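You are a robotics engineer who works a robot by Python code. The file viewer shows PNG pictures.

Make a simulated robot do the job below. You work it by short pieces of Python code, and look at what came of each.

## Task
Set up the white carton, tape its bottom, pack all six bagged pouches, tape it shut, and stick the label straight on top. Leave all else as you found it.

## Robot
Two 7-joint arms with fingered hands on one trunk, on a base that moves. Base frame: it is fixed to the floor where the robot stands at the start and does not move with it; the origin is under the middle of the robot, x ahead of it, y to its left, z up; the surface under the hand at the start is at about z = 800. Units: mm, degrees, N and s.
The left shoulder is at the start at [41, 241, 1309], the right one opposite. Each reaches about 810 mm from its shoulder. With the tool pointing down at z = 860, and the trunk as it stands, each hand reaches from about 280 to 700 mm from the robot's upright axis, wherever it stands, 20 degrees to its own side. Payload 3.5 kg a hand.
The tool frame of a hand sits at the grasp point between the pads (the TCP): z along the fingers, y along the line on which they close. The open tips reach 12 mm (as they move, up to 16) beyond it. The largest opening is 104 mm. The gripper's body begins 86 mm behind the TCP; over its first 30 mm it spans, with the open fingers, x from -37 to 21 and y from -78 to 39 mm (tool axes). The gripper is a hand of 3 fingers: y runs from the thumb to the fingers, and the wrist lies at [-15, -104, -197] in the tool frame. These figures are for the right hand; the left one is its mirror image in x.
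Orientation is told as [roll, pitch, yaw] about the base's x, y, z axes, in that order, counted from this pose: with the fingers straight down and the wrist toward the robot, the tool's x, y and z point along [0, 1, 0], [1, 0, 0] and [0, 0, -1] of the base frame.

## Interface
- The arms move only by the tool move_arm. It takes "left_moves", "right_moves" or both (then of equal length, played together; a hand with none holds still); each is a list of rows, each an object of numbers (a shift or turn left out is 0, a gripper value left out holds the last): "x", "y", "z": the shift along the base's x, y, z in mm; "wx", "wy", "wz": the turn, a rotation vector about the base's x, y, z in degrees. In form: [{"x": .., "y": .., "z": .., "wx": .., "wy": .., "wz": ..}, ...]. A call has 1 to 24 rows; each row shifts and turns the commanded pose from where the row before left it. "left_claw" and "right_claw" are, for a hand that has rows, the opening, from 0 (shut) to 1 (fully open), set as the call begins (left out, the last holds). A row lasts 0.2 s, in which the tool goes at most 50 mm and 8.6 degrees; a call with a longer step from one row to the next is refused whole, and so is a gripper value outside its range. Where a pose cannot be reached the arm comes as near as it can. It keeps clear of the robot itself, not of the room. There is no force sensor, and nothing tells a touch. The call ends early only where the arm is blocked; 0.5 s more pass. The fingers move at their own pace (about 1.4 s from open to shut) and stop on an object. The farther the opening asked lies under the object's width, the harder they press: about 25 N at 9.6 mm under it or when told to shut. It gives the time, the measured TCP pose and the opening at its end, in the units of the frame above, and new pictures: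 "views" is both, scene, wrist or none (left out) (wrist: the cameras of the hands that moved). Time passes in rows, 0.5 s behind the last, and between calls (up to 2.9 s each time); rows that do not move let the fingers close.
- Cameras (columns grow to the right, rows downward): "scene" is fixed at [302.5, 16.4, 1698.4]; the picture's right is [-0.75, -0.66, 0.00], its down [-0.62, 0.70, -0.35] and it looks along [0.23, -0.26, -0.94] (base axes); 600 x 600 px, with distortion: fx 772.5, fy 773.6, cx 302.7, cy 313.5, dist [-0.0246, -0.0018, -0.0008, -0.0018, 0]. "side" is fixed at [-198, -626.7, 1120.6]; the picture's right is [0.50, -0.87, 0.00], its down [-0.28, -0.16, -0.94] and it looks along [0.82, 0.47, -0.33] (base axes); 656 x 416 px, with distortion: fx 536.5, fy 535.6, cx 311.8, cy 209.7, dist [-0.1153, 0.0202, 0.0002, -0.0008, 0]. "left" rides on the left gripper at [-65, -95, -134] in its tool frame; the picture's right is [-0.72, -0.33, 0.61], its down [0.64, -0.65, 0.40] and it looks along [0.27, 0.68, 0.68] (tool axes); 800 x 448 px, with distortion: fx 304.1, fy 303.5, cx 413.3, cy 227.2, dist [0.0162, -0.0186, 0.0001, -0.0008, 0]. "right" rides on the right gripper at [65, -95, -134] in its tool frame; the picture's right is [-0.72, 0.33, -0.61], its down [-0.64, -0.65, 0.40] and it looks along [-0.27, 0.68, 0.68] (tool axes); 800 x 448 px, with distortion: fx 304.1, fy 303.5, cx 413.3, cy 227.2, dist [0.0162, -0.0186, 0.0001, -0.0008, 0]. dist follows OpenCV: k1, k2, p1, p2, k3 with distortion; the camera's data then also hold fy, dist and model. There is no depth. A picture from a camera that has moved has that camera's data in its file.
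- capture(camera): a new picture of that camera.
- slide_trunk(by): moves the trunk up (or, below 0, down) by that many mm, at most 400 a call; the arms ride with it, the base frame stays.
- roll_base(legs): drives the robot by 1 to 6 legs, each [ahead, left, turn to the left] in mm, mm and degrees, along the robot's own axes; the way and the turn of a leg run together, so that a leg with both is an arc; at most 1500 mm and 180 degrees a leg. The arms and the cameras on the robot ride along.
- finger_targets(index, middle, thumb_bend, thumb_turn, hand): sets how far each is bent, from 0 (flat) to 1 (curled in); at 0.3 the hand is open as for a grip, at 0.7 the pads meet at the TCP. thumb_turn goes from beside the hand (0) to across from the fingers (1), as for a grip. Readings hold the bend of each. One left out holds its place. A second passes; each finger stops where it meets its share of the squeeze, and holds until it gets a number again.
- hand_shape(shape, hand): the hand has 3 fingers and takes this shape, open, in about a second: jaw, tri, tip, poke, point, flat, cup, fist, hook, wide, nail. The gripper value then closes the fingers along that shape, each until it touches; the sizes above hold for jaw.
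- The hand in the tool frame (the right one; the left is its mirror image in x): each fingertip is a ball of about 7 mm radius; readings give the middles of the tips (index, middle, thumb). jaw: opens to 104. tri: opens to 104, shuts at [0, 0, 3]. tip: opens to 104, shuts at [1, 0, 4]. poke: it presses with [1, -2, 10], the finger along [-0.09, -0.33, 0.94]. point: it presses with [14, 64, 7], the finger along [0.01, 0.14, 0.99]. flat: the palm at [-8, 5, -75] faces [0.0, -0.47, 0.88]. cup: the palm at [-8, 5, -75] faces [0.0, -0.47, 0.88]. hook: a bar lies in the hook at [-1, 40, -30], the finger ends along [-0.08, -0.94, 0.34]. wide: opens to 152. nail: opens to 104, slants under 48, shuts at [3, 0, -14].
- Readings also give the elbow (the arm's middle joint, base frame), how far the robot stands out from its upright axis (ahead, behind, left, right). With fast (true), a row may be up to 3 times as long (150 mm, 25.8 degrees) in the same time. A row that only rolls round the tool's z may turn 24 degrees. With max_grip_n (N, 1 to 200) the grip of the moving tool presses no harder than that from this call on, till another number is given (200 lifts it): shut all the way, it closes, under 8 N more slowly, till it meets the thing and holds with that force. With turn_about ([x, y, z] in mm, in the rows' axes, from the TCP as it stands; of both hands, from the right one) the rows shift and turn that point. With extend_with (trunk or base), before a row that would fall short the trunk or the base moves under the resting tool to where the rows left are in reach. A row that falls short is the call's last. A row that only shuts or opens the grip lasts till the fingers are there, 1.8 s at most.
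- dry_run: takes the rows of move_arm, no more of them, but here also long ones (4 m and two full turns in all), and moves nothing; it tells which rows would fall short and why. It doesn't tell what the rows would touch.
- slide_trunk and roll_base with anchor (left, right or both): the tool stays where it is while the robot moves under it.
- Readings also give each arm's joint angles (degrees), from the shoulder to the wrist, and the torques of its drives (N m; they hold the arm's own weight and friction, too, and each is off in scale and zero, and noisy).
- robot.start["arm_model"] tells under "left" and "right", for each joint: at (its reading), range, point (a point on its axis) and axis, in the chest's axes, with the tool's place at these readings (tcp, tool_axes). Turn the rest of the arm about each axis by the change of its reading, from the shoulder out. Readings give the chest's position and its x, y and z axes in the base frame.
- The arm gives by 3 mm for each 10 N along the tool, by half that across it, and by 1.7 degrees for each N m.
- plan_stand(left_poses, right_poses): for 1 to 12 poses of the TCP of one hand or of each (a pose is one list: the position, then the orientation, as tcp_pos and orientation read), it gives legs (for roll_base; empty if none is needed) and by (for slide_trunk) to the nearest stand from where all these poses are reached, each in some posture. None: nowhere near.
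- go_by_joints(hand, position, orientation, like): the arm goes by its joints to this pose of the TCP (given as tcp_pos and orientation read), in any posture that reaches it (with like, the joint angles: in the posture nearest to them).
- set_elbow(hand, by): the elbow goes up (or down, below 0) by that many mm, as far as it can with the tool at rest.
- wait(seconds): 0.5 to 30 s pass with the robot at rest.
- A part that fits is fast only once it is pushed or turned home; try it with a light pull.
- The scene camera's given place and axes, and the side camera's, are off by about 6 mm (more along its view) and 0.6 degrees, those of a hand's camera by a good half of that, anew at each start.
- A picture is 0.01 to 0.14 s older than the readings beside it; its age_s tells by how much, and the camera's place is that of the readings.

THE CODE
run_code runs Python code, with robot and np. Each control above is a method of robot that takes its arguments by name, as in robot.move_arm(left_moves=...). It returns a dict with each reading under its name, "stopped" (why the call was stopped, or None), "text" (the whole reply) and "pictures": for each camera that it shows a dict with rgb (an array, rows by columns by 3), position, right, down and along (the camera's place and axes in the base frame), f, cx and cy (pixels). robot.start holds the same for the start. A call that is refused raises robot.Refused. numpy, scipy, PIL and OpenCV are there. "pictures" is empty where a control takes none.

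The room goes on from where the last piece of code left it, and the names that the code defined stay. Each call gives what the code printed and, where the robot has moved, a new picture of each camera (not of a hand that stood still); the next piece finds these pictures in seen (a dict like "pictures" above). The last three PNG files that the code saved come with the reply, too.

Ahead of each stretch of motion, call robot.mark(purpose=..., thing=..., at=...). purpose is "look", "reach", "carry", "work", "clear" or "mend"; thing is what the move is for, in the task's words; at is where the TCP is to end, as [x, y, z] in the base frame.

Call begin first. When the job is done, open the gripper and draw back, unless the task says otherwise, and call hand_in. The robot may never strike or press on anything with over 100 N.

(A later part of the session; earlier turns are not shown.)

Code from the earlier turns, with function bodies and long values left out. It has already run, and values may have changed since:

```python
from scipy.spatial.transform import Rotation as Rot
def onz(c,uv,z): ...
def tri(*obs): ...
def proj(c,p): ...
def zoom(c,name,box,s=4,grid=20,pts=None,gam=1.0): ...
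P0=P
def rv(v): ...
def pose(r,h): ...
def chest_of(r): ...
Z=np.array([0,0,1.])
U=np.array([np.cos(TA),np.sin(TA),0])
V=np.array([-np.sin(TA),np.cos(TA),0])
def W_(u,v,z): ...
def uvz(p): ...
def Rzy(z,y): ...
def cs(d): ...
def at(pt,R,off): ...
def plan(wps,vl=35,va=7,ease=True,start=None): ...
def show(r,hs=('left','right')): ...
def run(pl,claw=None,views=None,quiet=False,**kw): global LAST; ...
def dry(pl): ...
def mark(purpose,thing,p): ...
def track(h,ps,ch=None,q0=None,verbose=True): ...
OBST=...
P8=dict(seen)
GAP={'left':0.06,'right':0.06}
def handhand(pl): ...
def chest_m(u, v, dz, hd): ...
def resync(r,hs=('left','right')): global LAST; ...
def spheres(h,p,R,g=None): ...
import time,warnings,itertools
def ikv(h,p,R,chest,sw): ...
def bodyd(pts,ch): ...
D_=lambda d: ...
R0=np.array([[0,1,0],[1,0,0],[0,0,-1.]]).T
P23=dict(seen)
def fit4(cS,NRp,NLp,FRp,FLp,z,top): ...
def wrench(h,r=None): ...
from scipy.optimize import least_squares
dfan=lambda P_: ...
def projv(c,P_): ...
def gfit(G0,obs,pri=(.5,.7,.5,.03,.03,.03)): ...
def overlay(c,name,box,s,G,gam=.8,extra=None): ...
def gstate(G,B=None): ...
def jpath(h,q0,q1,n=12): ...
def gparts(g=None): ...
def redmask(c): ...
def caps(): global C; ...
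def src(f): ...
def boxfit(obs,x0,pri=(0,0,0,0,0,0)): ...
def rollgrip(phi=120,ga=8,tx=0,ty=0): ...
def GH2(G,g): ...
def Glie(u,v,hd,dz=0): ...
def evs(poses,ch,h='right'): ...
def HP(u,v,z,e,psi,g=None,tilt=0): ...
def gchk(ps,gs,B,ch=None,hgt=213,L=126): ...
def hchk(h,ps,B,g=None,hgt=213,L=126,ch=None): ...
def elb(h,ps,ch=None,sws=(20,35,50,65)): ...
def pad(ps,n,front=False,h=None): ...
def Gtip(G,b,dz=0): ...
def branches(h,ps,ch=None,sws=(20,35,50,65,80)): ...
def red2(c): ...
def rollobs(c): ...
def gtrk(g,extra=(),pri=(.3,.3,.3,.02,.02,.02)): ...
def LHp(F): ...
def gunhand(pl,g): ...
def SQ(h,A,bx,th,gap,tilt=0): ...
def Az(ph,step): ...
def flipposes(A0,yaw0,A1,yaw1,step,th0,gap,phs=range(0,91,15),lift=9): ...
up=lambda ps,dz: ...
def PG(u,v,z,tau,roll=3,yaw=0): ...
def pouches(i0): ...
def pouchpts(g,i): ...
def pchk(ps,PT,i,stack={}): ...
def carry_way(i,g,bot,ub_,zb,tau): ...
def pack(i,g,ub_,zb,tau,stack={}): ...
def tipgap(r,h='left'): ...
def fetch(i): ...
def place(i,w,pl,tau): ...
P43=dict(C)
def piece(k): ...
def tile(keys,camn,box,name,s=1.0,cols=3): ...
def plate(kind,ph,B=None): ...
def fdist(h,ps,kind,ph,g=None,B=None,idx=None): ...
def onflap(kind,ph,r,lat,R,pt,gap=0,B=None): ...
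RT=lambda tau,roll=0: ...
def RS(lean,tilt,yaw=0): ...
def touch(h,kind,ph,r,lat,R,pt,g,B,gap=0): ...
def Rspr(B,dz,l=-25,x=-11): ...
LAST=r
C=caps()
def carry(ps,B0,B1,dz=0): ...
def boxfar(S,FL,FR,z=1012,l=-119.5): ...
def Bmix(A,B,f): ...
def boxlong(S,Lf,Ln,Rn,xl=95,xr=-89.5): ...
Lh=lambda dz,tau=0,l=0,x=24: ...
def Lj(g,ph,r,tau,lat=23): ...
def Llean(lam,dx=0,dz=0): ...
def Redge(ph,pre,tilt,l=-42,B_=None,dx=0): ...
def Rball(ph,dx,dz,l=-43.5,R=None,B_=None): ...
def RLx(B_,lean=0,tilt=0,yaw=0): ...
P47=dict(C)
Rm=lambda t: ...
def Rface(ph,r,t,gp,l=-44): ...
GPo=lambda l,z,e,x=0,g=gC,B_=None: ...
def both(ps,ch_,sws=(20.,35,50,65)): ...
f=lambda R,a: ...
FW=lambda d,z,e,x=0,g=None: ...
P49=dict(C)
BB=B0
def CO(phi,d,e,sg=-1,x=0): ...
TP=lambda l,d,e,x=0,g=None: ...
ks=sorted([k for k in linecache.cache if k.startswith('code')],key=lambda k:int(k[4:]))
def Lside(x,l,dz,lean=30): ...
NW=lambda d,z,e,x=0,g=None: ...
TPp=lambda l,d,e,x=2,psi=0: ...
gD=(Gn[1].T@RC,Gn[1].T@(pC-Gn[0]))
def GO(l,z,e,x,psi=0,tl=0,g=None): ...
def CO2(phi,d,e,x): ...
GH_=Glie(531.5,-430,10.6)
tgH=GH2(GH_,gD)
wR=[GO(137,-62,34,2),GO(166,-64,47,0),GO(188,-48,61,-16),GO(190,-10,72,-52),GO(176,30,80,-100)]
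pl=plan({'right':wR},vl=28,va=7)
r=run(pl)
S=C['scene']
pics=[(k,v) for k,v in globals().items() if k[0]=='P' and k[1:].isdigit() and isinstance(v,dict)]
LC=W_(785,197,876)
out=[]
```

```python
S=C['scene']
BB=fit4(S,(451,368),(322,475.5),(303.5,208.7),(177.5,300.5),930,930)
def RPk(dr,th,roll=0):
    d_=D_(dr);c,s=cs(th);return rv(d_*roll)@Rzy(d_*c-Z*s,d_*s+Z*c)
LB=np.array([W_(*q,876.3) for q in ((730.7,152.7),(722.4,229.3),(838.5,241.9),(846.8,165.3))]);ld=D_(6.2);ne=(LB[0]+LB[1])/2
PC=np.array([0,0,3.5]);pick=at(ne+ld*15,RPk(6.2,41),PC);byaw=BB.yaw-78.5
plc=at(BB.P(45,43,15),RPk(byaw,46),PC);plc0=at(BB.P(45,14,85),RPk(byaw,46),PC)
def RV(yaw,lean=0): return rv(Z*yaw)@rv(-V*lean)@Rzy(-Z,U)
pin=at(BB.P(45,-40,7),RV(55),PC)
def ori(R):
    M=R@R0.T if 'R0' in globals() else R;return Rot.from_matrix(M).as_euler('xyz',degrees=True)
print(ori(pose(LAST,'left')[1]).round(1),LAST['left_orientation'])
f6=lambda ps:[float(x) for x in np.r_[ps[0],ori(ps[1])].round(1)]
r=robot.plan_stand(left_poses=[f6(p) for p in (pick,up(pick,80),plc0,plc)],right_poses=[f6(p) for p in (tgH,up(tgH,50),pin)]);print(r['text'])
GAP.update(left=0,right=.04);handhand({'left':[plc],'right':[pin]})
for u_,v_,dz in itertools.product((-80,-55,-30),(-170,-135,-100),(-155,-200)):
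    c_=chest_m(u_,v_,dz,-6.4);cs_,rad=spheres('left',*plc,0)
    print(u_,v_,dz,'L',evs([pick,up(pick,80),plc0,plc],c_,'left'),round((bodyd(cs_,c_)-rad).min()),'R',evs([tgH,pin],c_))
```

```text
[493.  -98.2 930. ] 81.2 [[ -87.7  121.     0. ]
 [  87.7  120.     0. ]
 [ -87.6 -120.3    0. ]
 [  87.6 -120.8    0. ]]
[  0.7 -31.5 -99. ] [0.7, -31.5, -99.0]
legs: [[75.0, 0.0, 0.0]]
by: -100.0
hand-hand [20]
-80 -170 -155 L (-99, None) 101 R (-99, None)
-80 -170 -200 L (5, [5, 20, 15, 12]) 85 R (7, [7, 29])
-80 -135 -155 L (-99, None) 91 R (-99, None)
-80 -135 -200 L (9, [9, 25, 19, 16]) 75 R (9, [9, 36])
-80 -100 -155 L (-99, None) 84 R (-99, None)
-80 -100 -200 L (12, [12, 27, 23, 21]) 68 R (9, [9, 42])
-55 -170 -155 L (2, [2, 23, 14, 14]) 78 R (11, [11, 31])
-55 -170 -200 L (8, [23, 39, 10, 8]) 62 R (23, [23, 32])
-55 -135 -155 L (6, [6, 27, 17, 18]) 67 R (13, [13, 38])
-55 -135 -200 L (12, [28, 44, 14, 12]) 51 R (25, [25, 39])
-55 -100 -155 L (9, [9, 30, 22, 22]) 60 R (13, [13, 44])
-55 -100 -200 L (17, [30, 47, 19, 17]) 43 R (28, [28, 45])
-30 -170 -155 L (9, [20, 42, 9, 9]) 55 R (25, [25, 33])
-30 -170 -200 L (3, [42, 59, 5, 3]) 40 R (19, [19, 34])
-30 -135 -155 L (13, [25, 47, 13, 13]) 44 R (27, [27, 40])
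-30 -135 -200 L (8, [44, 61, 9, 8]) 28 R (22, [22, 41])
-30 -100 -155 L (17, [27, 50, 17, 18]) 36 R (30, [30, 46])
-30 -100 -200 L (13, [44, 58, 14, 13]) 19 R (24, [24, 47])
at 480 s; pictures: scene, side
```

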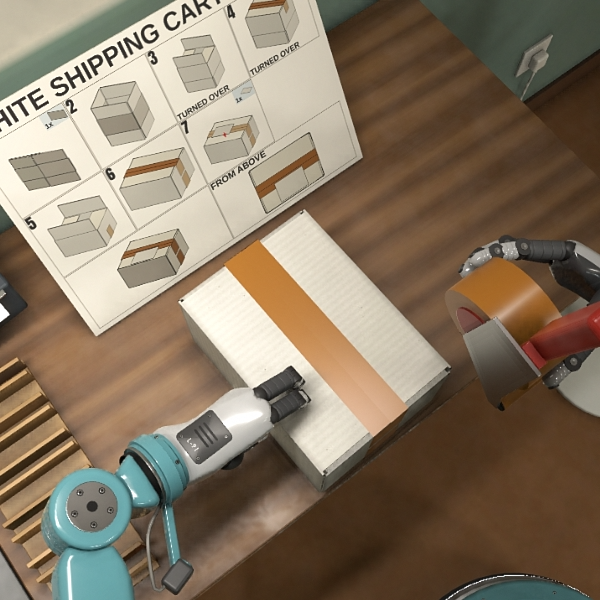

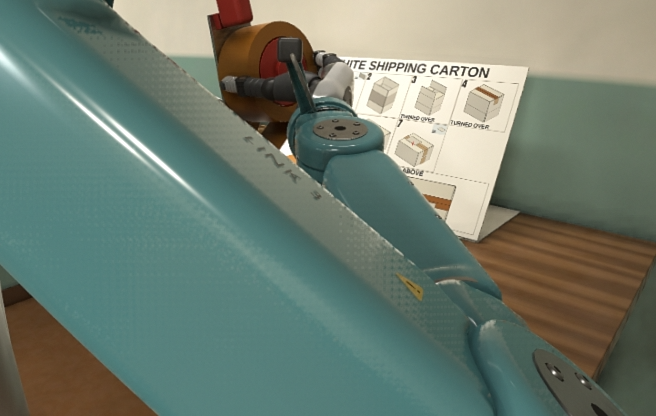

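```python
caps();p,R=pose(LAST,'right');Rg=R@gD[0].T;Gb=(p-Rg@gD[1],Rg)
hubo=[o for o in rollobs(C['right']) if o[1]=='hub']
zoom(C['right'],'a.png',(0,80,340,340),3,20,None,.6)
cN=chest_m(-38,-100,-155,-6.4)
for yaw in (-60,-30,0,30,55):
    ps=at(BB.P(45,-40,7),RV(yaw),PC);print(yaw,both(ps,cN),end=' ');handhand({'left':[plc],'right':[ps]})
print(both(tgH,cN),both(up(tgH,50),cN))
for ps in (up(pick,70),pick,plc0,plc):
    k=ikv('left',*ps,cN,np.array([15.,30,45]));print(k[0][0].round().tolist(),k[1].round().tolist())
print(LAST['left_joint angles'])
```

```text
-60 [([85, -14, -66, 53, 27, -121, 113], -6, 65), ([85, -14, -66, 53, -153, 121, -67], -6, 65)] hand-hand [45]
-30 [([80, -3, -67, 77, 26, -114, 92], 1, 65), ([80, -3, -67, 77, -154, 114, -88], 1, 65)] hand-hand [26]
0 [([78, 8, -66, 90, 31, -99, 69], 15, 65), ([78, 8, -66, 90, -149, 99, -111], 14, 65)] hand-hand [22]
30 [([77, 16, -64, 92, 44, -82, 41], 33, 65), ([77, 16, -64, 92, -136, 82, -139], 27, 65)] hand-hand [7]
55 [([79, 18, -63, 87, 62, -72, 10], 41, 65), ([58, -3, -25, 87, -148, 95, 169], 3, 20.0)] hand-hand [20]
[([60, 14, -15, 53, -23, -92, 85], 23, 20.0), ([60, 14, -15, 53, 157, 92, -95], 6, 20.0)] [([63, 15, -15, 58, -22, -98, 81], 16, 20.0), ([63, 15, -15, 58, 158, 98, -99], 6, 20.0)]
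[[53.0, 7.0, -14.0, 62.0, -15.0, -21.0, 28.0], [56.0, 14.0, -27.0, 62.0, -21.0, -23.0, 49.0], [60.0, 20.0, -41.0, 62.0, -24.0, -27.0, 66.0]] [[30.0, 37.0, 43.0], [-1.0, 5.0, 8.0]]
[[52.0, 5.0, -14.0, 49.0, -45.0, -10.0, 59.0], [54.0, 11.0, -28.0, 49.0, -52.0, -15.0, 79.0], [58.0, 16.0, -43.0, 49.0, -51.0, -20.0, 93.0]] [[28.0, 34.0, 39.0], [28.0, 34.0, 35.0]]
[[29.0, -8.0, -46.0, 125.0, -41.0, -78.0, 30.0], [38.0, 0.0, -53.0, 125.0, -37.0, -86.0, 41.0], [49.0, 7.0, -61.0, 125.0, -31.0, -94.0, 52.0]] [[15.0, 19.0, 19.0], [15.0, 19.0, 15.0]]
[[19.0, -0.0, -51.0, 125.0, -49.0, -71.0, 41.0], [29.0, 7.0, -60.0, 125.0, -46.0, -81.0, 51.0], [41.0, 12.0, -70.0, 125.0, -40.0, -90.0, 61.0]] [[19.0, 19.0, 19.0], [19.0, 19.0, 19.0]]
[77.3, 33.4, -71.7, 66.6, 137.7, -62.5, -81.8]
at 480 s; pictures: a.png
```

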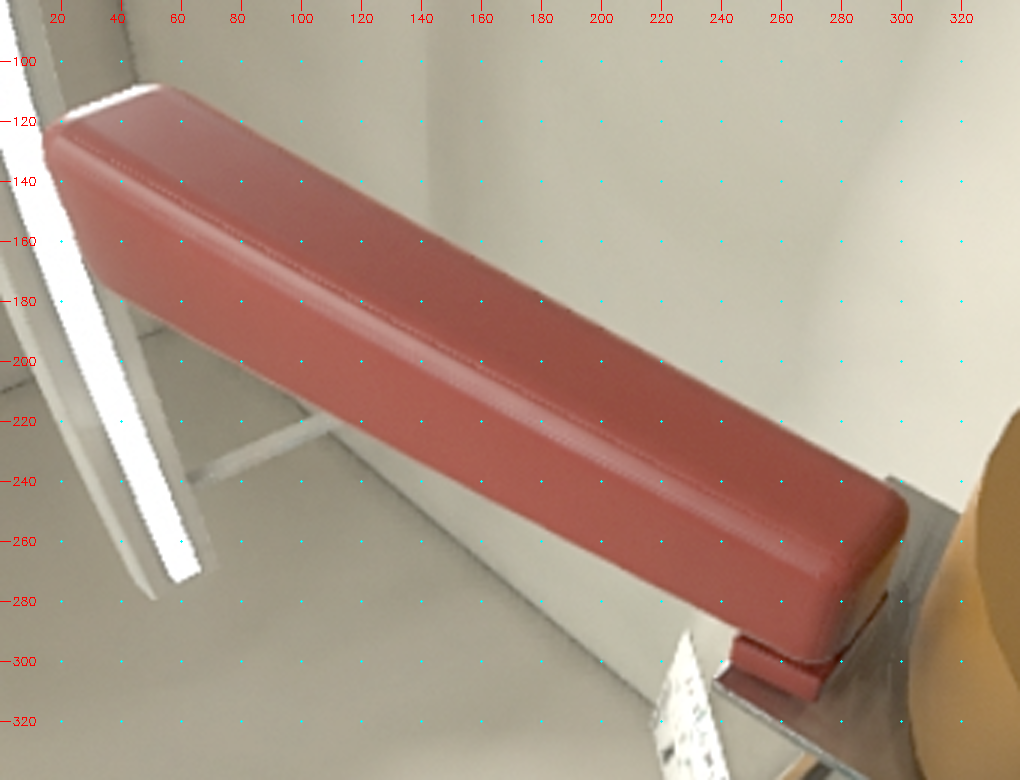

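```python
obs=hubo+[(C['right'],'handle',[(14.5,124),(33,112),(54,107.5),(100,131),(200,188.5),(280,234),(33.5,173),(100,213),(200,268),(22,148)])]
Gb=gfit(Gb,obs,pri=(.3,.3,.3,.03,.03,.03));gstate(Gb,BB);overlay(C['right'],'a.png',(0,40,620,448),1.8,Gb,.5)
pC,RC=pose(LAST,'right');gE=(Gb[1].T@RC,Gb[1].T@(pC-Gb[0]));print(gE);tgH=GH2(GH_,gE)
ch=chest_of(LAST);dB=W_(-38,-100,0)-np.r_[LAST['robot x, y, heading'][:2],0];print(uvz(dB))
preR=(tgH[0]+Z*62-dB-V*6,tgH[1]);preL=(pick[0]+Z*48-ld*42-dB,pick[1])
for h,ps,sw in (('right',preR,25.),('left',preL,30.)):
    k=ikv(h,*ps,ch,np.array([sw]));q1=k[0][0][0];q0=np.array(LAST[h+'_joint angles']);pj,el=jpath(h,q0,q1,11);print(h,q1.round(),[uvz(p).round().astype(int).tolist() for p,R in pj],dfan(el).round().min())
    hchk(h,pj,BB,1 if h=='right' else .4,hgt=129,L=122)
    if h=='right': gchk(pj,[gE],BB,hgt=129,L=122);pjR=pj
    else: pjL=pj
print(OBST)
```

```text
shift [ 0.7 -3.1 -4.8  3.9 -9.9 -3.3] rms 0.63
roller [-131.7  190.9   33.2] e 82.9 axis yaw/tilt [ 2.  10.2]
(array([[ 0.96,  0.01,  0.29],
       [-0.06,  0.98,  0.17],
       [ 0.28,  0.18, -0.94]]), array([107.32,  64.56,   1.  ]))
[71.42 40.33  0.  ]
right [ 54.  21. -16.  74. -20. -94.  85.] [[359, -215, 1075], [369, -208, 1070], [388, -204, 1049], [419, -207, 1015], [458, -223, 977], [502, -254, 939], [543, -299, 908], [574, -354, 886], [591, -414, 875], [592, -472, 876], [577, -520, 891]] 187.0
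right box [138, 129, 98, 59, 36, 53, 89, 132, 159, 179, 187] body 193 table 58 board 88
gun box [59, 42, 33, 37, 29, 21, 11, -2, 90, 191, 274] 
   body [188, 176, 189, 227, 289, 366, 447, 472, 483, 485, 480] table 36 board 11
left [ 46.  17. -25.  77. -22. -28.  49.] [[445, -18, 924], [460, -13, 893], [481, -3, 871], [505, 9, 856], [532, 23, 850], [558, 40, 851], [582, 60, 859], [602, 81, 872], [616, 103, 889], [624, 126, 908], [626, 147, 927]] 852.0
left box [-2, -37, -35, -32, -17, 2, 25, 36, 37, 43, 51] body 344 table 30 board 77
{'table': ((360, -570, 760), (870, 900, 801)), 'rack': ((408, 163, 800), (705, 305, 893)), 'gun': ((425, -520, 800), (740, -365, 860)), 'printer': ((755, 120, 800), (880, 260, 895)), 'fan': ((150, -1000, 780), (370, -640, 1170)), 'label': ((728, 148, 876), (850, 235, 896))}
at 480 s; pictures: a.png
```

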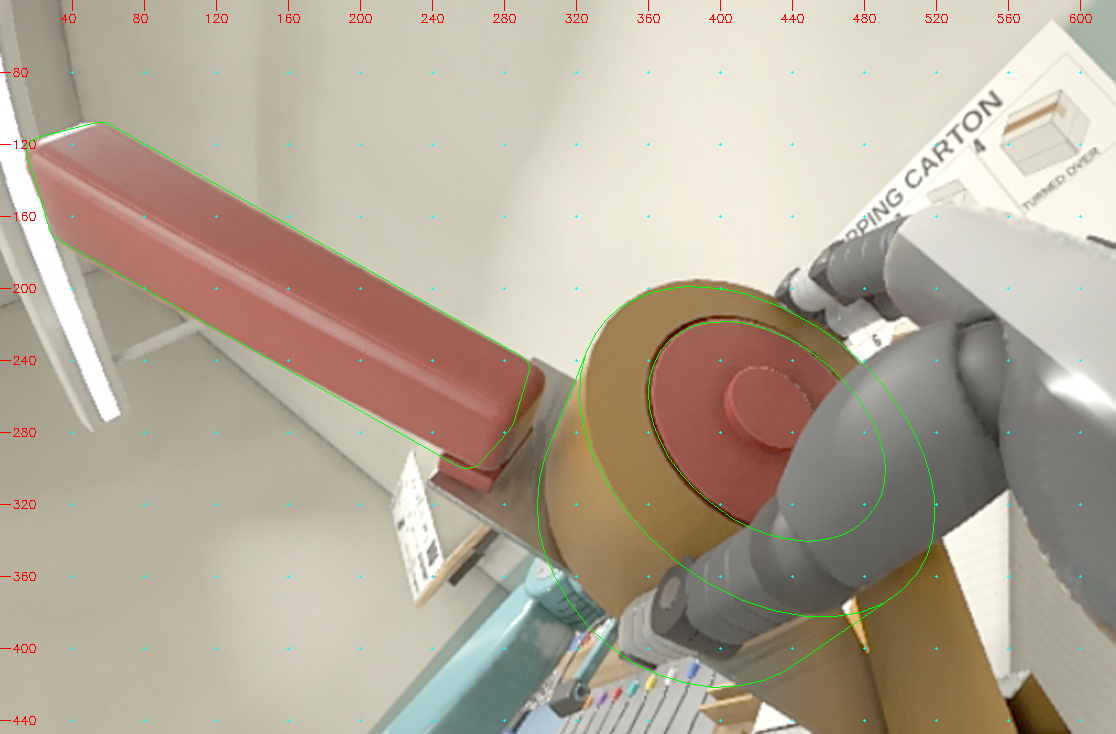

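```python
wR=[pjR[1],(pjR[2][0]+Z*6-V*6,pjR[2][1]),(W_(422,-232,1046),pjR[3][1]),(W_(455,-275,1028),pjR[4][1]),(W_(488,-325,1008),pjR[5][1]),(W_(518,-378,985),pjR[6][1]),(W_(543,-428,960),pjR[7][1]),(W_(562,-470,935),pjR[8][1]),(W_(574,-502,910),pjR[9][1]),preR]
L_=pose(LAST,'left')
wL=[(L_[0]+Z*14+V*4,L_[1]),(W_(455,8,958),pjL[1][1]),(W_(480,34,970),pjL[2][1]),(W_(505,56,972),pjL[3][1]),(W_(530,74,970),pjL[4][1]),(W_(555,91,965),pjL[5][1]),(W_(578,106,957),pjL[6][1]),(W_(598,120,948),pjL[7][1]),(W_(613,133,939),pjL[8][1]),preL]
pR=plan({'right':wR},vl=40,va=8.2)['right'];pL=plan({'left':wL},vl=30,va=7.5,start={'left':L_})['left'];n=max(len(pR),len(pL));print(len(pR),len(pL));pl={'right':pad(pR,n),'left':pad(pL,n)}
gchk(pR,[gE],BB,hgt=129,L=122);hchk('right',pR,BB,1,hgt=129,L=122);hchk('left',pL,BB,.4,hgt=129,L=122);GAP.update(left=.4,right=1);gunhand(pl,gE);track('right',pR);track('left',pL);d=dry(pl)
```

```text
20 17
gun box [54, 40, 41, 68, 87, 102, 112, 122, 120, 111, 102, 101, 110, 127, 153, 183, 214, 243, 268, 274] 
   body [181, 177, 188, 216, 248, 282, 319, 356, 395, 432, 461, 469, 473, 477, 478, 480, 480, 479, 480, 480] table 61 board 52
right box [140, 125, 104, 96, 99, 111, 127, 144, 161, 178, 193, 207, 219, 230, 233, 227, 220, 214, 196, 187] body 195 table 67 board 178
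left box [10, 23, 30, 39, 45, 52, 59, 68, 76, 84, 93, 103, 95, 81, 68, 57, 51] body 340 table 92 board 106
gun-left hand [153, 152, 157, 180, 212, 225, 231, 243, 261, 283, 310, 340, 373, 398, 424, 449, 476, 504, 510, 505]
right [(65, 13, 25), (55, 18, 13), (55, 23, 6), (60, 27, 7), (65, 30, 6), (65, 33, 7), (65, 35, 8), (65, 37, 7), (65, 39, 7), (65, 40, 7), (65, 42, 6), (65, 44, 6), (65, 45, 6), (65, 46, 5), (65, 40, 5), (65, 35, 5), (65, 30, 5), (65, 25, 4), (65, 21, 5), (65, 19, 3)] [ 69.  39. -57.  74.  14. -96. 110.]
left [(75, 25, 1), (80, 27, 8), (80, 34, 9), (80, 40, 7), (80, 46, 7), (80, 54, 8), (80, 62, 8), (80, 63, 9), (80, 63, 10), (80, 63, 11), (80, 63, 13), (75, 62, 15), (70, 60, 14), (65, 58, 14), (60, 55, 15), (50, 50, 15), (45, 47, 8)] [ 51.  24. -39.  77. -26. -32.  66.]
every row is in reach
left fingertips at the last pose, as now bent (base frame): [[664.0, 13.0, 944.0], [666.0, 30.0, 944.0], [627.0, 23.0, 901.0]]
right fingertips at the last pose, as now bent (base frame): [[469.0, -686.0, 903.0], [453.0, -686.0, 892.0], [465.0, -570.0, 877.0]]
at 480 s; pictures: scene, side
```

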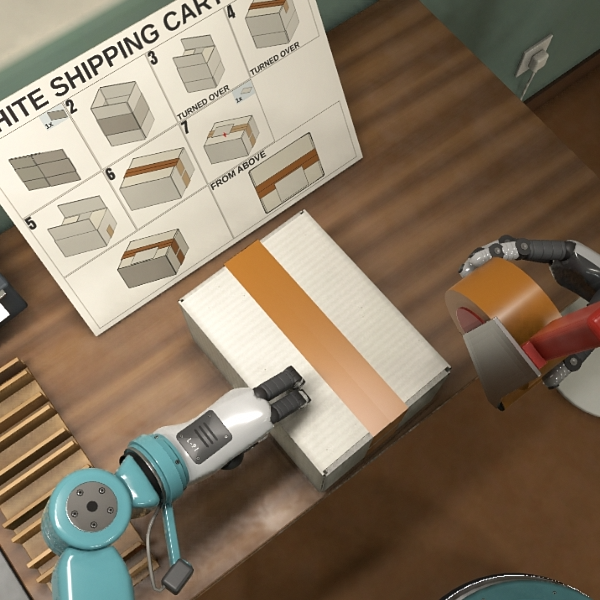

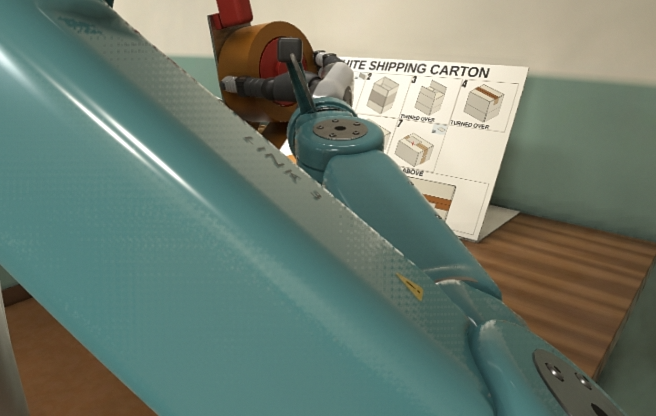

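```python
mark('carry','tape gun back to its place',tgH[0]);r=run(pl,claw={'left':.26});print(dfan(np.array(r['right_elbow'])),uvz(np.array(r['right_elbow'])),dfan(np.array(r['right_elbow'])+dB),r['right_fingertips'],r['left_fingertips'])
```

```text
right uvz [ 579.08 -520.4   887.2 ] xyz [ 463.7 -625.4  887.2] err [ 1.52 -0.66 -3.8 ] [ 0.05  0.27 -0.27] gap 99.3 q [87, 42, -89, 72, 34, -89, 124]
left uvz [628.27 149.66 924.4 ] xyz [645.5  21.4 924.4] err [ 3.    1.63 -2.2 ] [-0.21 -0.18  0.17] gap 26.9 q [64, 33, -65, 76, -28, -38, 92]
140.6857906371898 [ 242.06 -535.19 1101.7 ] 159.701706756056 [[5.7, 62.8, 1.9], [-11.3, 60.0, 5.1], [0.2, -57.1, 2.7]] [[-5.6, 19.5, 4.0], [11.1, 19.4, 4.6], [-0.3, -21.7, 3.2]]
at 485 s; pictures: scene, right, left, side
```

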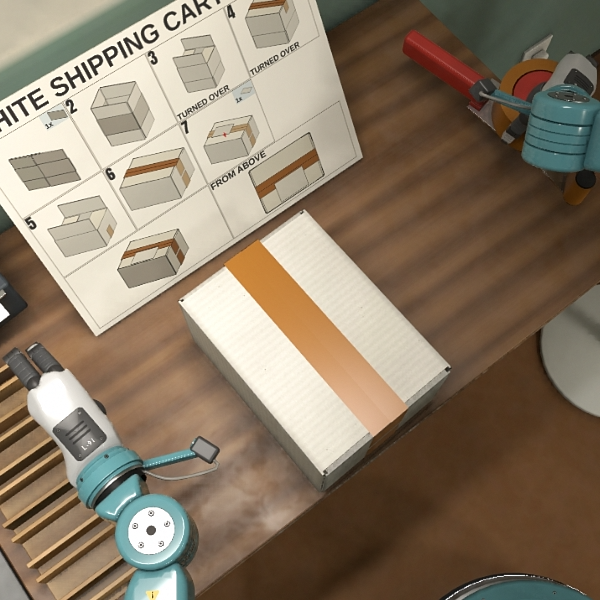

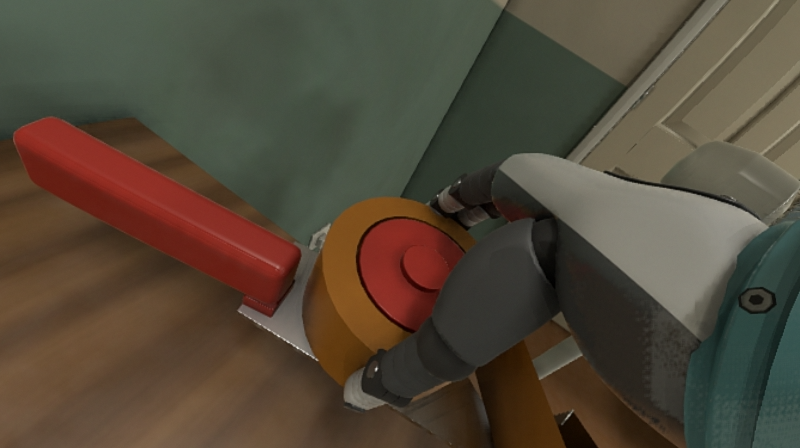

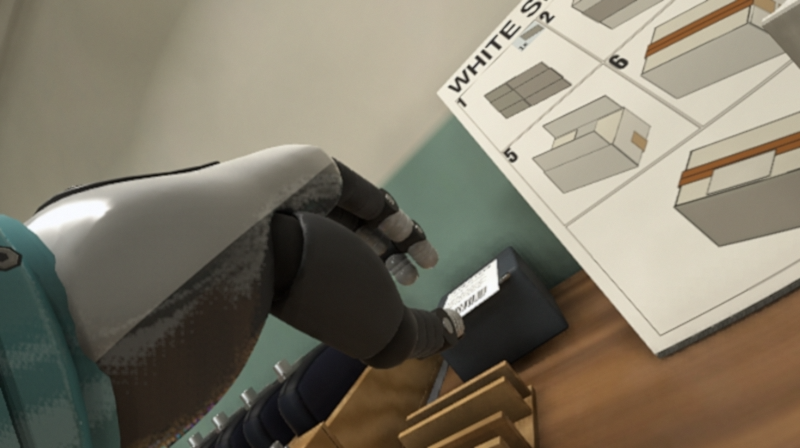

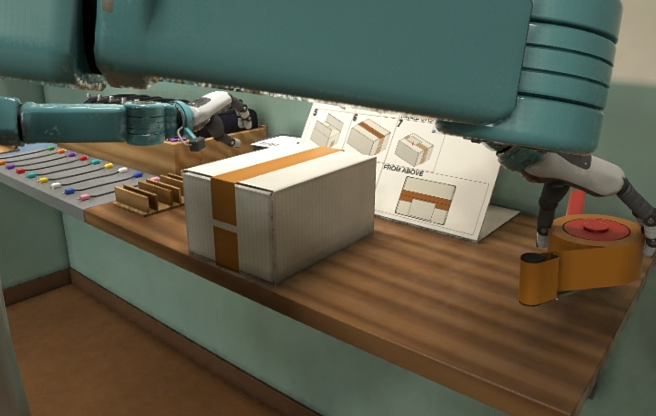

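```python
caps();P50=dict(C);hd=LAST['robot x, y, heading'][2];leg=rv(Z*-hd)@dB;print(leg.round(1),min(dfan(np.array(LAST['right_elbow'])+dB*f) for f in np.linspace(0,1,6)))
r=robot.roll_base(legs=[[round(leg[0]),round(leg[1]),0]]);resync(r);show(r);print(r['stopped'],r['robot x, y, heading'])
caps();P51=dict(C)
zoom(P50['left'],'a.png',(420,230,590,390),6,10,None,.8);zoom(C['left'],'b.png',(400,210,620,400),5,10,LB,.8);zoom(C['scene'],'c.png',(0,250,80,350),9,10,LB,.8)
```

```text
[74.7 33.8  0. ] 140.6857906371898
left uvz [698.12 190.1  925.8 ] xyz [722.   47.1 925.8] err [0. 0. 0.] [0. 0. 0.] gap 26.9 q [64, 33, -65, 76, -28, -38, 92]
right uvz [ 651.56 -479.42  888.  ] xyz [ 542.9 -599.7  888. ] err [0. 0. 0.] [0. 0. 0.] gap 99.3 q [87, 42, -89, 72, 34, -89, 124]
None [-56.2, -91.0, -6.3]
at 486 s; pictures: scene, right, left, side, a.png, b.png, c.png
```

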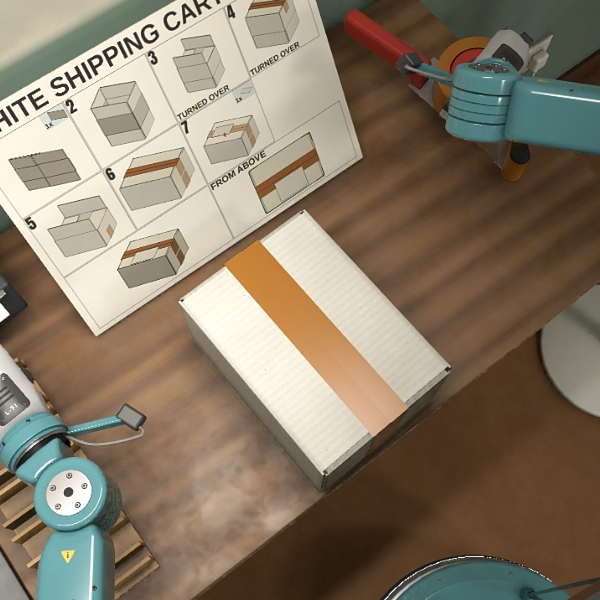

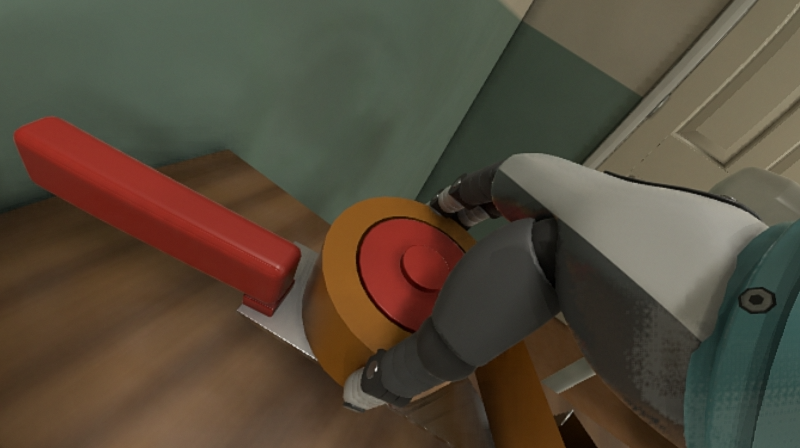

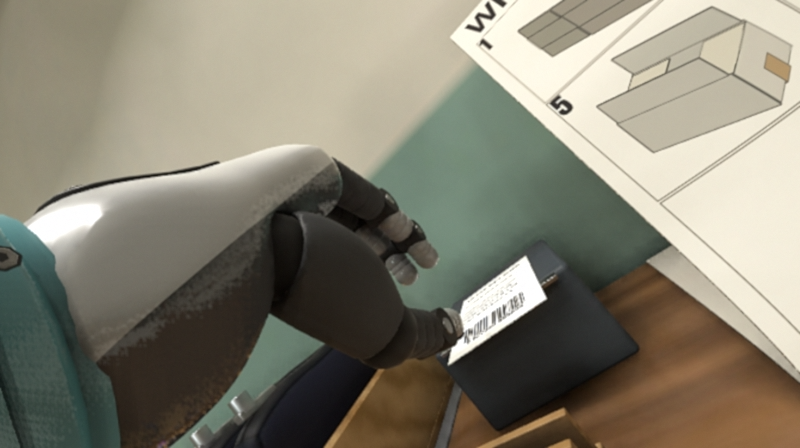

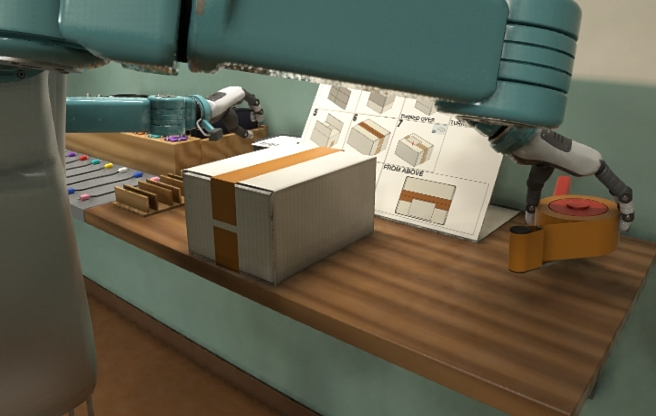

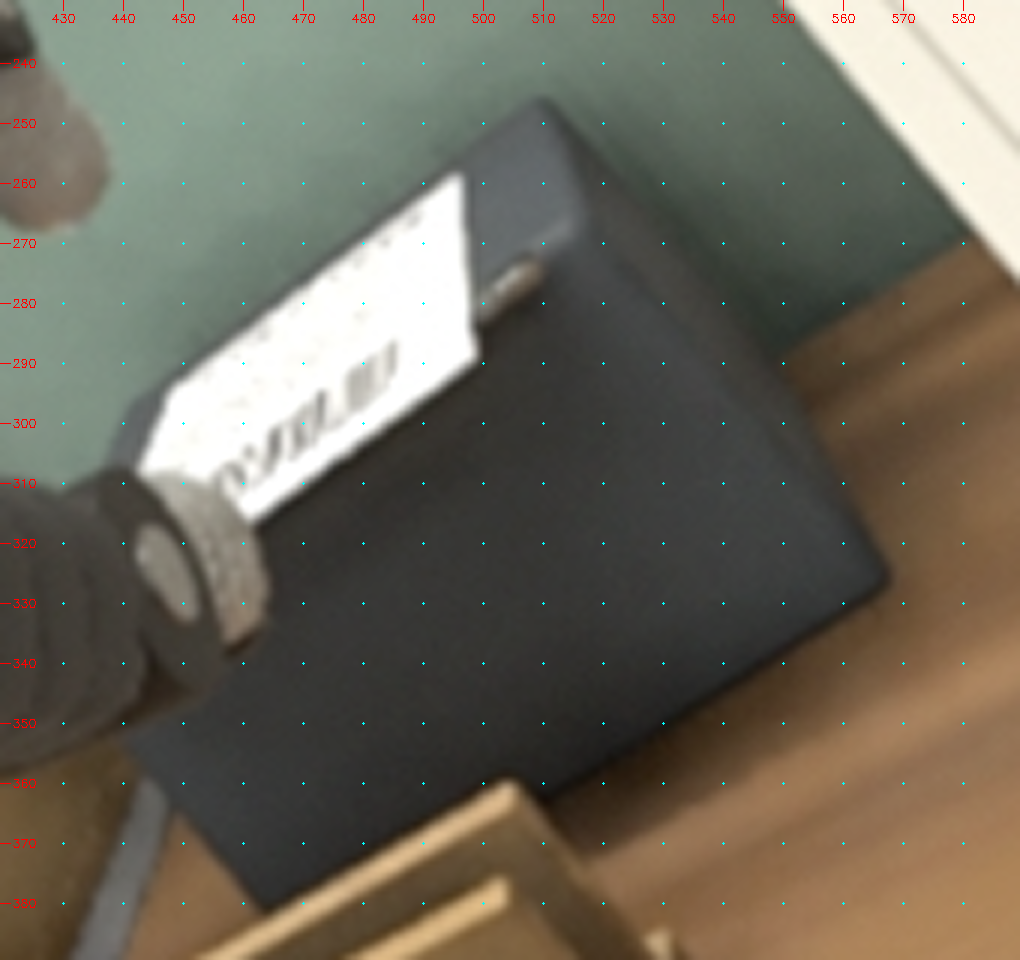

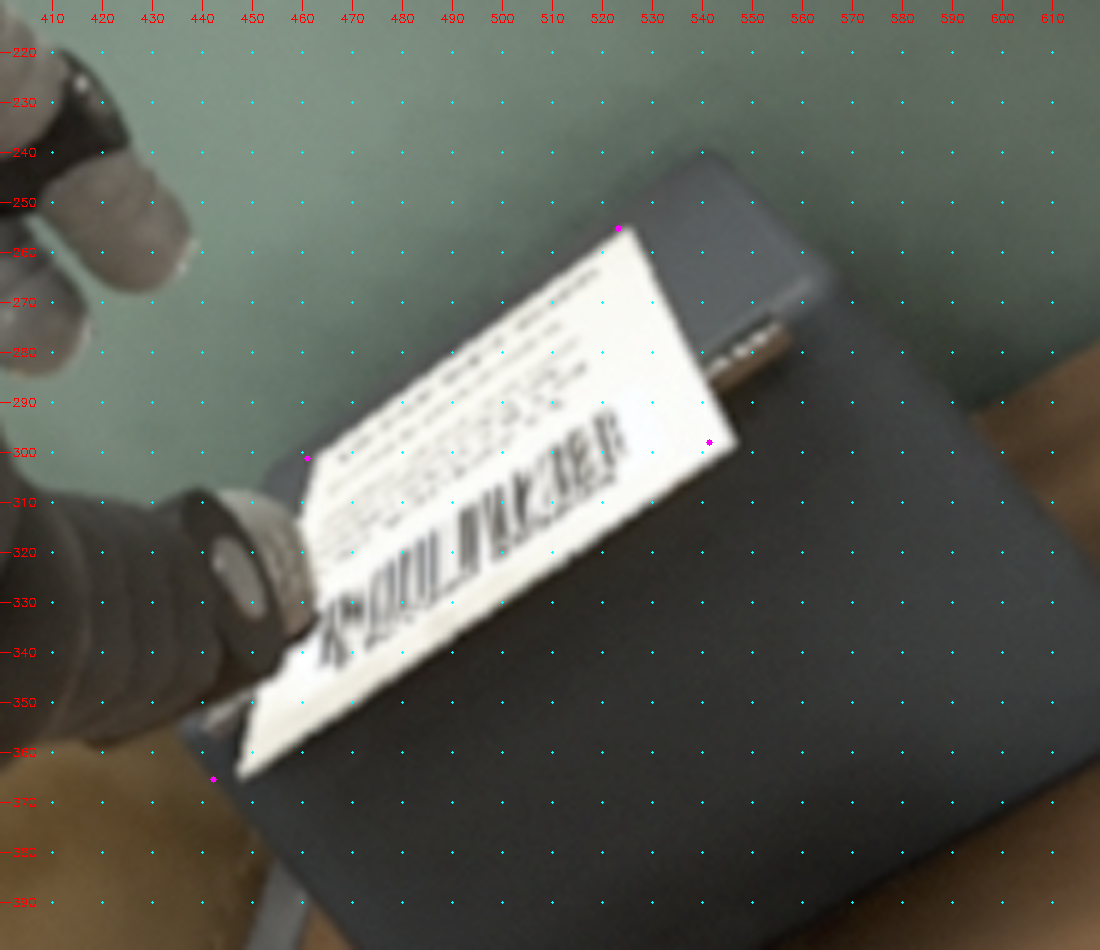

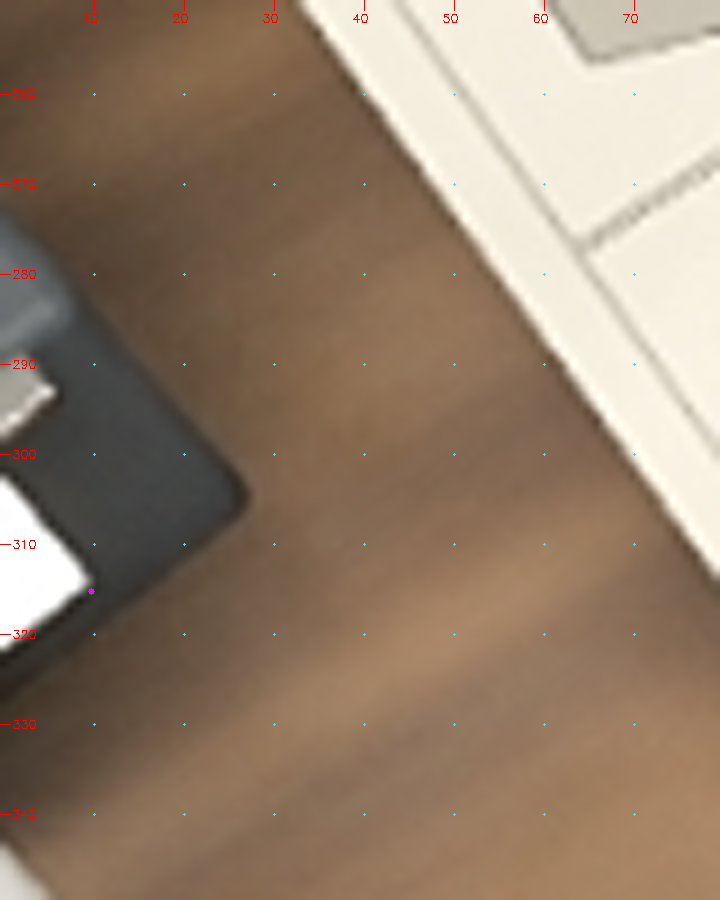

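```python
cl=C['left'];S=C['scene']
ob4={'NR':[(cl,(547.3,298.3)),(P50['left'],(499.3,289)),(P43['left'],(512,172)),(S,(9.8,314.3))],'NL':[(cl,(447,365.5)),(P43['left'],(430,245.5))],'FL':[(cl,(462,301)),(P50['left'],(448,294)),(P43['left'],(385,188))],'FR':[(cl,(525.5,254.3)),(P50['left'],(496.2,257.5)),(P43['left'],(443,130.5))]}
def labc(x):
    d_=D_(x[3]);s_=np.cross(Z,d_);n0=W_(x[0],x[1],x[2]);d2=d_*cs(x[6])[0]+Z*cs(x[6])[1];return {'NR':n0-s_*x[5]/2,'NL':n0+s_*x[5]/2,'FL':n0+d2*x[4]+s_*x[5]/2,'FR':n0+d2*x[4]-s_*x[5]/2}
def lres(x,wc=1):
    cc=labc(x);return np.concatenate([(projv(c,cc[k][None])[0]-q)*(wc if c is cl else 1) for k,v in ob4.items() for c,q in v]+[[x[6]*.3]])
for wc in (1,4):
    s=least_squares(lres,[726.5,191,876.3,6.2,116,77,0],args=(wc,));print(s.x.round(1),np.sqrt(np.mean(s.fun**2)).round(2))
LX=s.x;n0=W_(*LX[:3]);ld=D_(LX[3]);ls=np.cross(Z,ld)
p_,e=tri((cl,(557.5,276)),(P50['left'],(510,274)),(P43['left'],(506,150)),(S,(5.7,293)));print('bar',((p_-n0)@np.array([ld,ls,Z]).T).round(1),e.round(1))
p_=onz(S,(27,304.5),801);print('printer foot',((p_-n0)@np.array([ld,ls,Z]).T).round(1))
p,R=pose(LAST,'right');Rg=R@gE[0].T;Gb=(p-Rg@gE[1],Rg)
overlay(C['side'],'a.png',(490,160,650,290),6,Gb,.7);overlay(S,'b.png',(330,0,560,200),4.5,Gb,.7);overlay(C['right'],'c.png',(0,40,620,448),1.8,Gb,.6)
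```

```text
[728.7 187.9 874.    7.1 111.8  74.4   1.5] 1.66
[728.2 188.9 873.9   6.3 112.6  77.1   1.3] 2.17
bar [ 26.2 -49.3  -1.8] [1.1 0.4 0.3 0.5]
printer foot [ 35.7 -57.9 -72.9]
at 486 s; pictures: a.png, b.png, c.png
```

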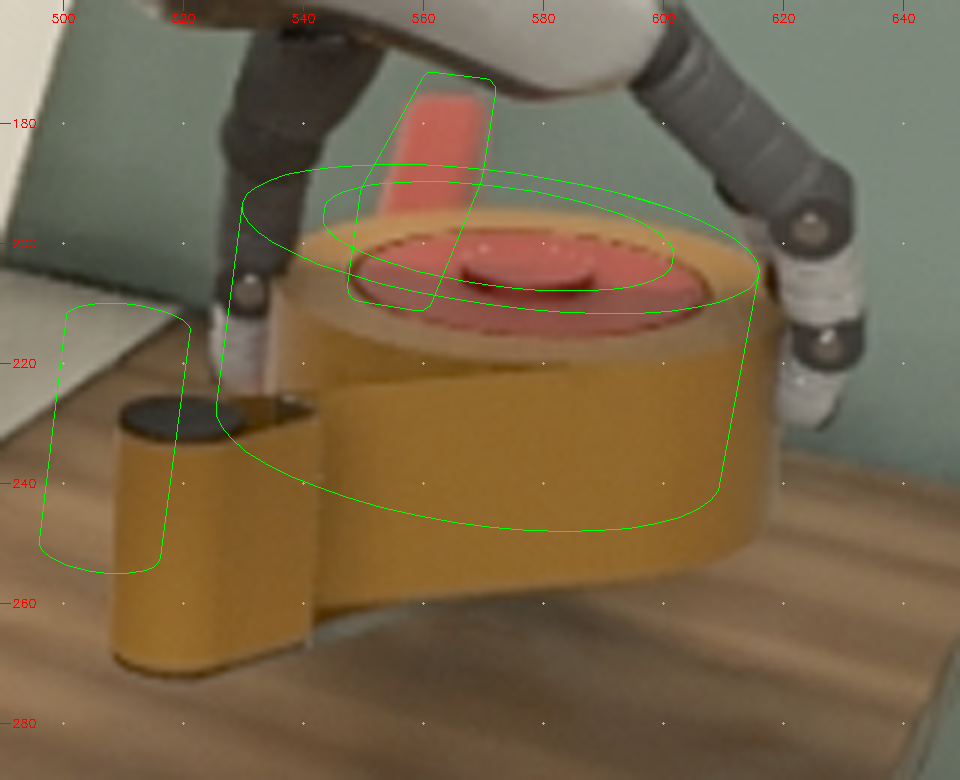

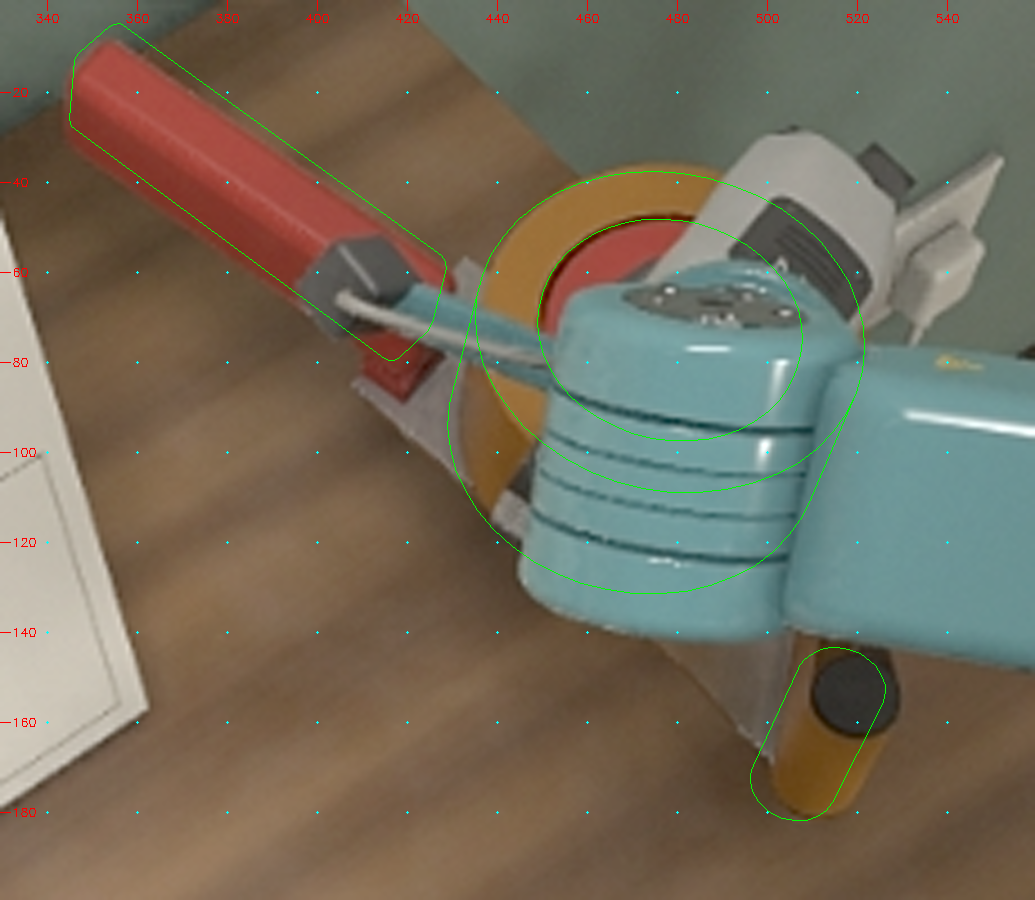

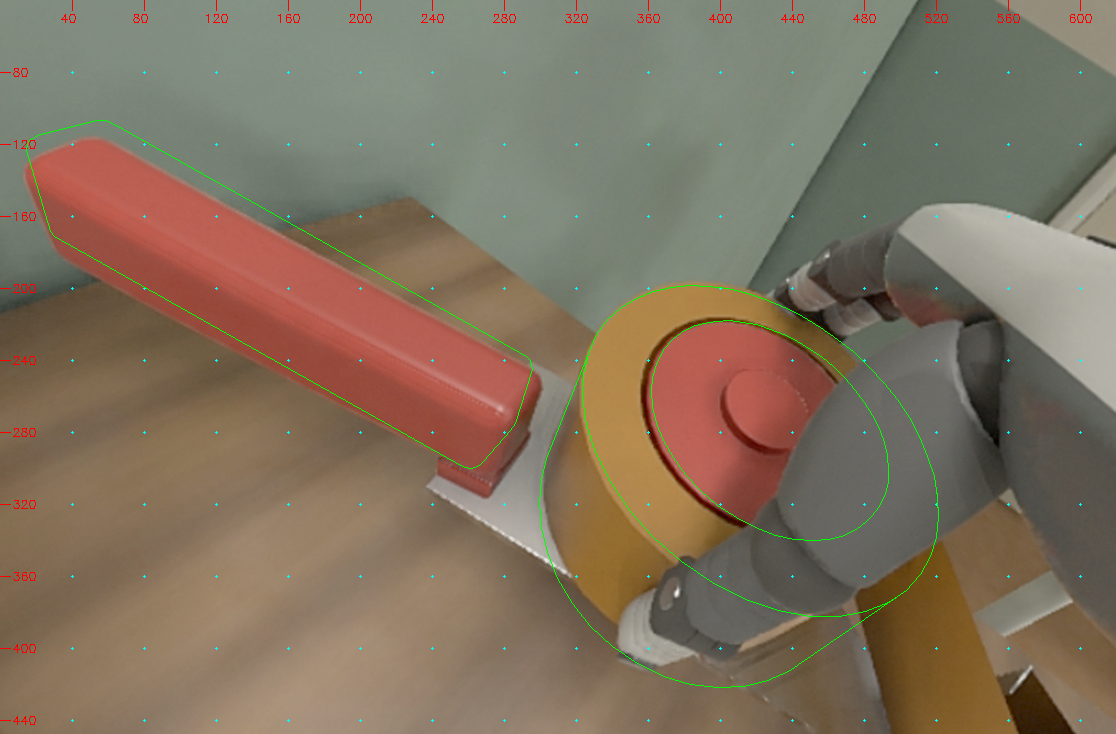

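```python
sd=C['side'];rc=C['right']
obs=[(sd,(0,0,25),(519.7,229)),(sd,'roller',[(508.3,268),(518,272),(509,235)]),(sd,'hub',[(548,205),(608,209),(575,197.5),(580,215.5)]),(sd,'handle',[(558,175),(569,175.5),(553,193),(567,192)]),
(S,(0,0,25),(519.3,154)),(S,'handle',[(354,8.5),(345,16),(344.5,28),(380,27),(380,55)]),(S,'roll',[(470,35.5),(440,50),(432,88)]),
(rc,'handle',[(14,137),(52,116),(100,141),(200,198),(34,182),(100,219),(200,274)]),(rc,'hub',[(357,260),(400,216),(375,305),(440,226)]),(rc,'roll',[(390,197),(301,310),(335,220)])]
Gb=gfit(Gb,obs,pri=(.05,.05,.05,.01,.01,.01));print(uvz(Gb[0]),np.degrees(np.arctan2(Gb[1][:,0]@V,Gb[1][:,0]@U)),np.degrees(np.arcsin(Gb[1][2,:2])))
pC,RC=pose(LAST,'right');gE=(Gb[1].T@RC,Gb[1].T@(pC-Gb[0]));print(gE)
overlay(sd,'a.png',(490,160,650,290),6,Gb,.7);overlay(P0['scene'],'b.png',(330,0,560,200),4.5,GH_,.7);overlay(rc,'c.png',(0,40,620,448),1.8,Gb,.6)
```

```text
shift [ 1.2  4.1 -8.5 -5.4  1.8  3.2] rms 1.41
[ 536.72 -450.61  870.03] 13.736650671710803 [1.41 5.42]
(array([[ 0.97, -0.04,  0.25],
       [ 0.02,  0.99,  0.1 ],
       [ 0.25,  0.09, -0.96]]), array([105.13,  56.47,  10.1 ]))
at 486 s; pictures: a.png, b.png, c.png
```

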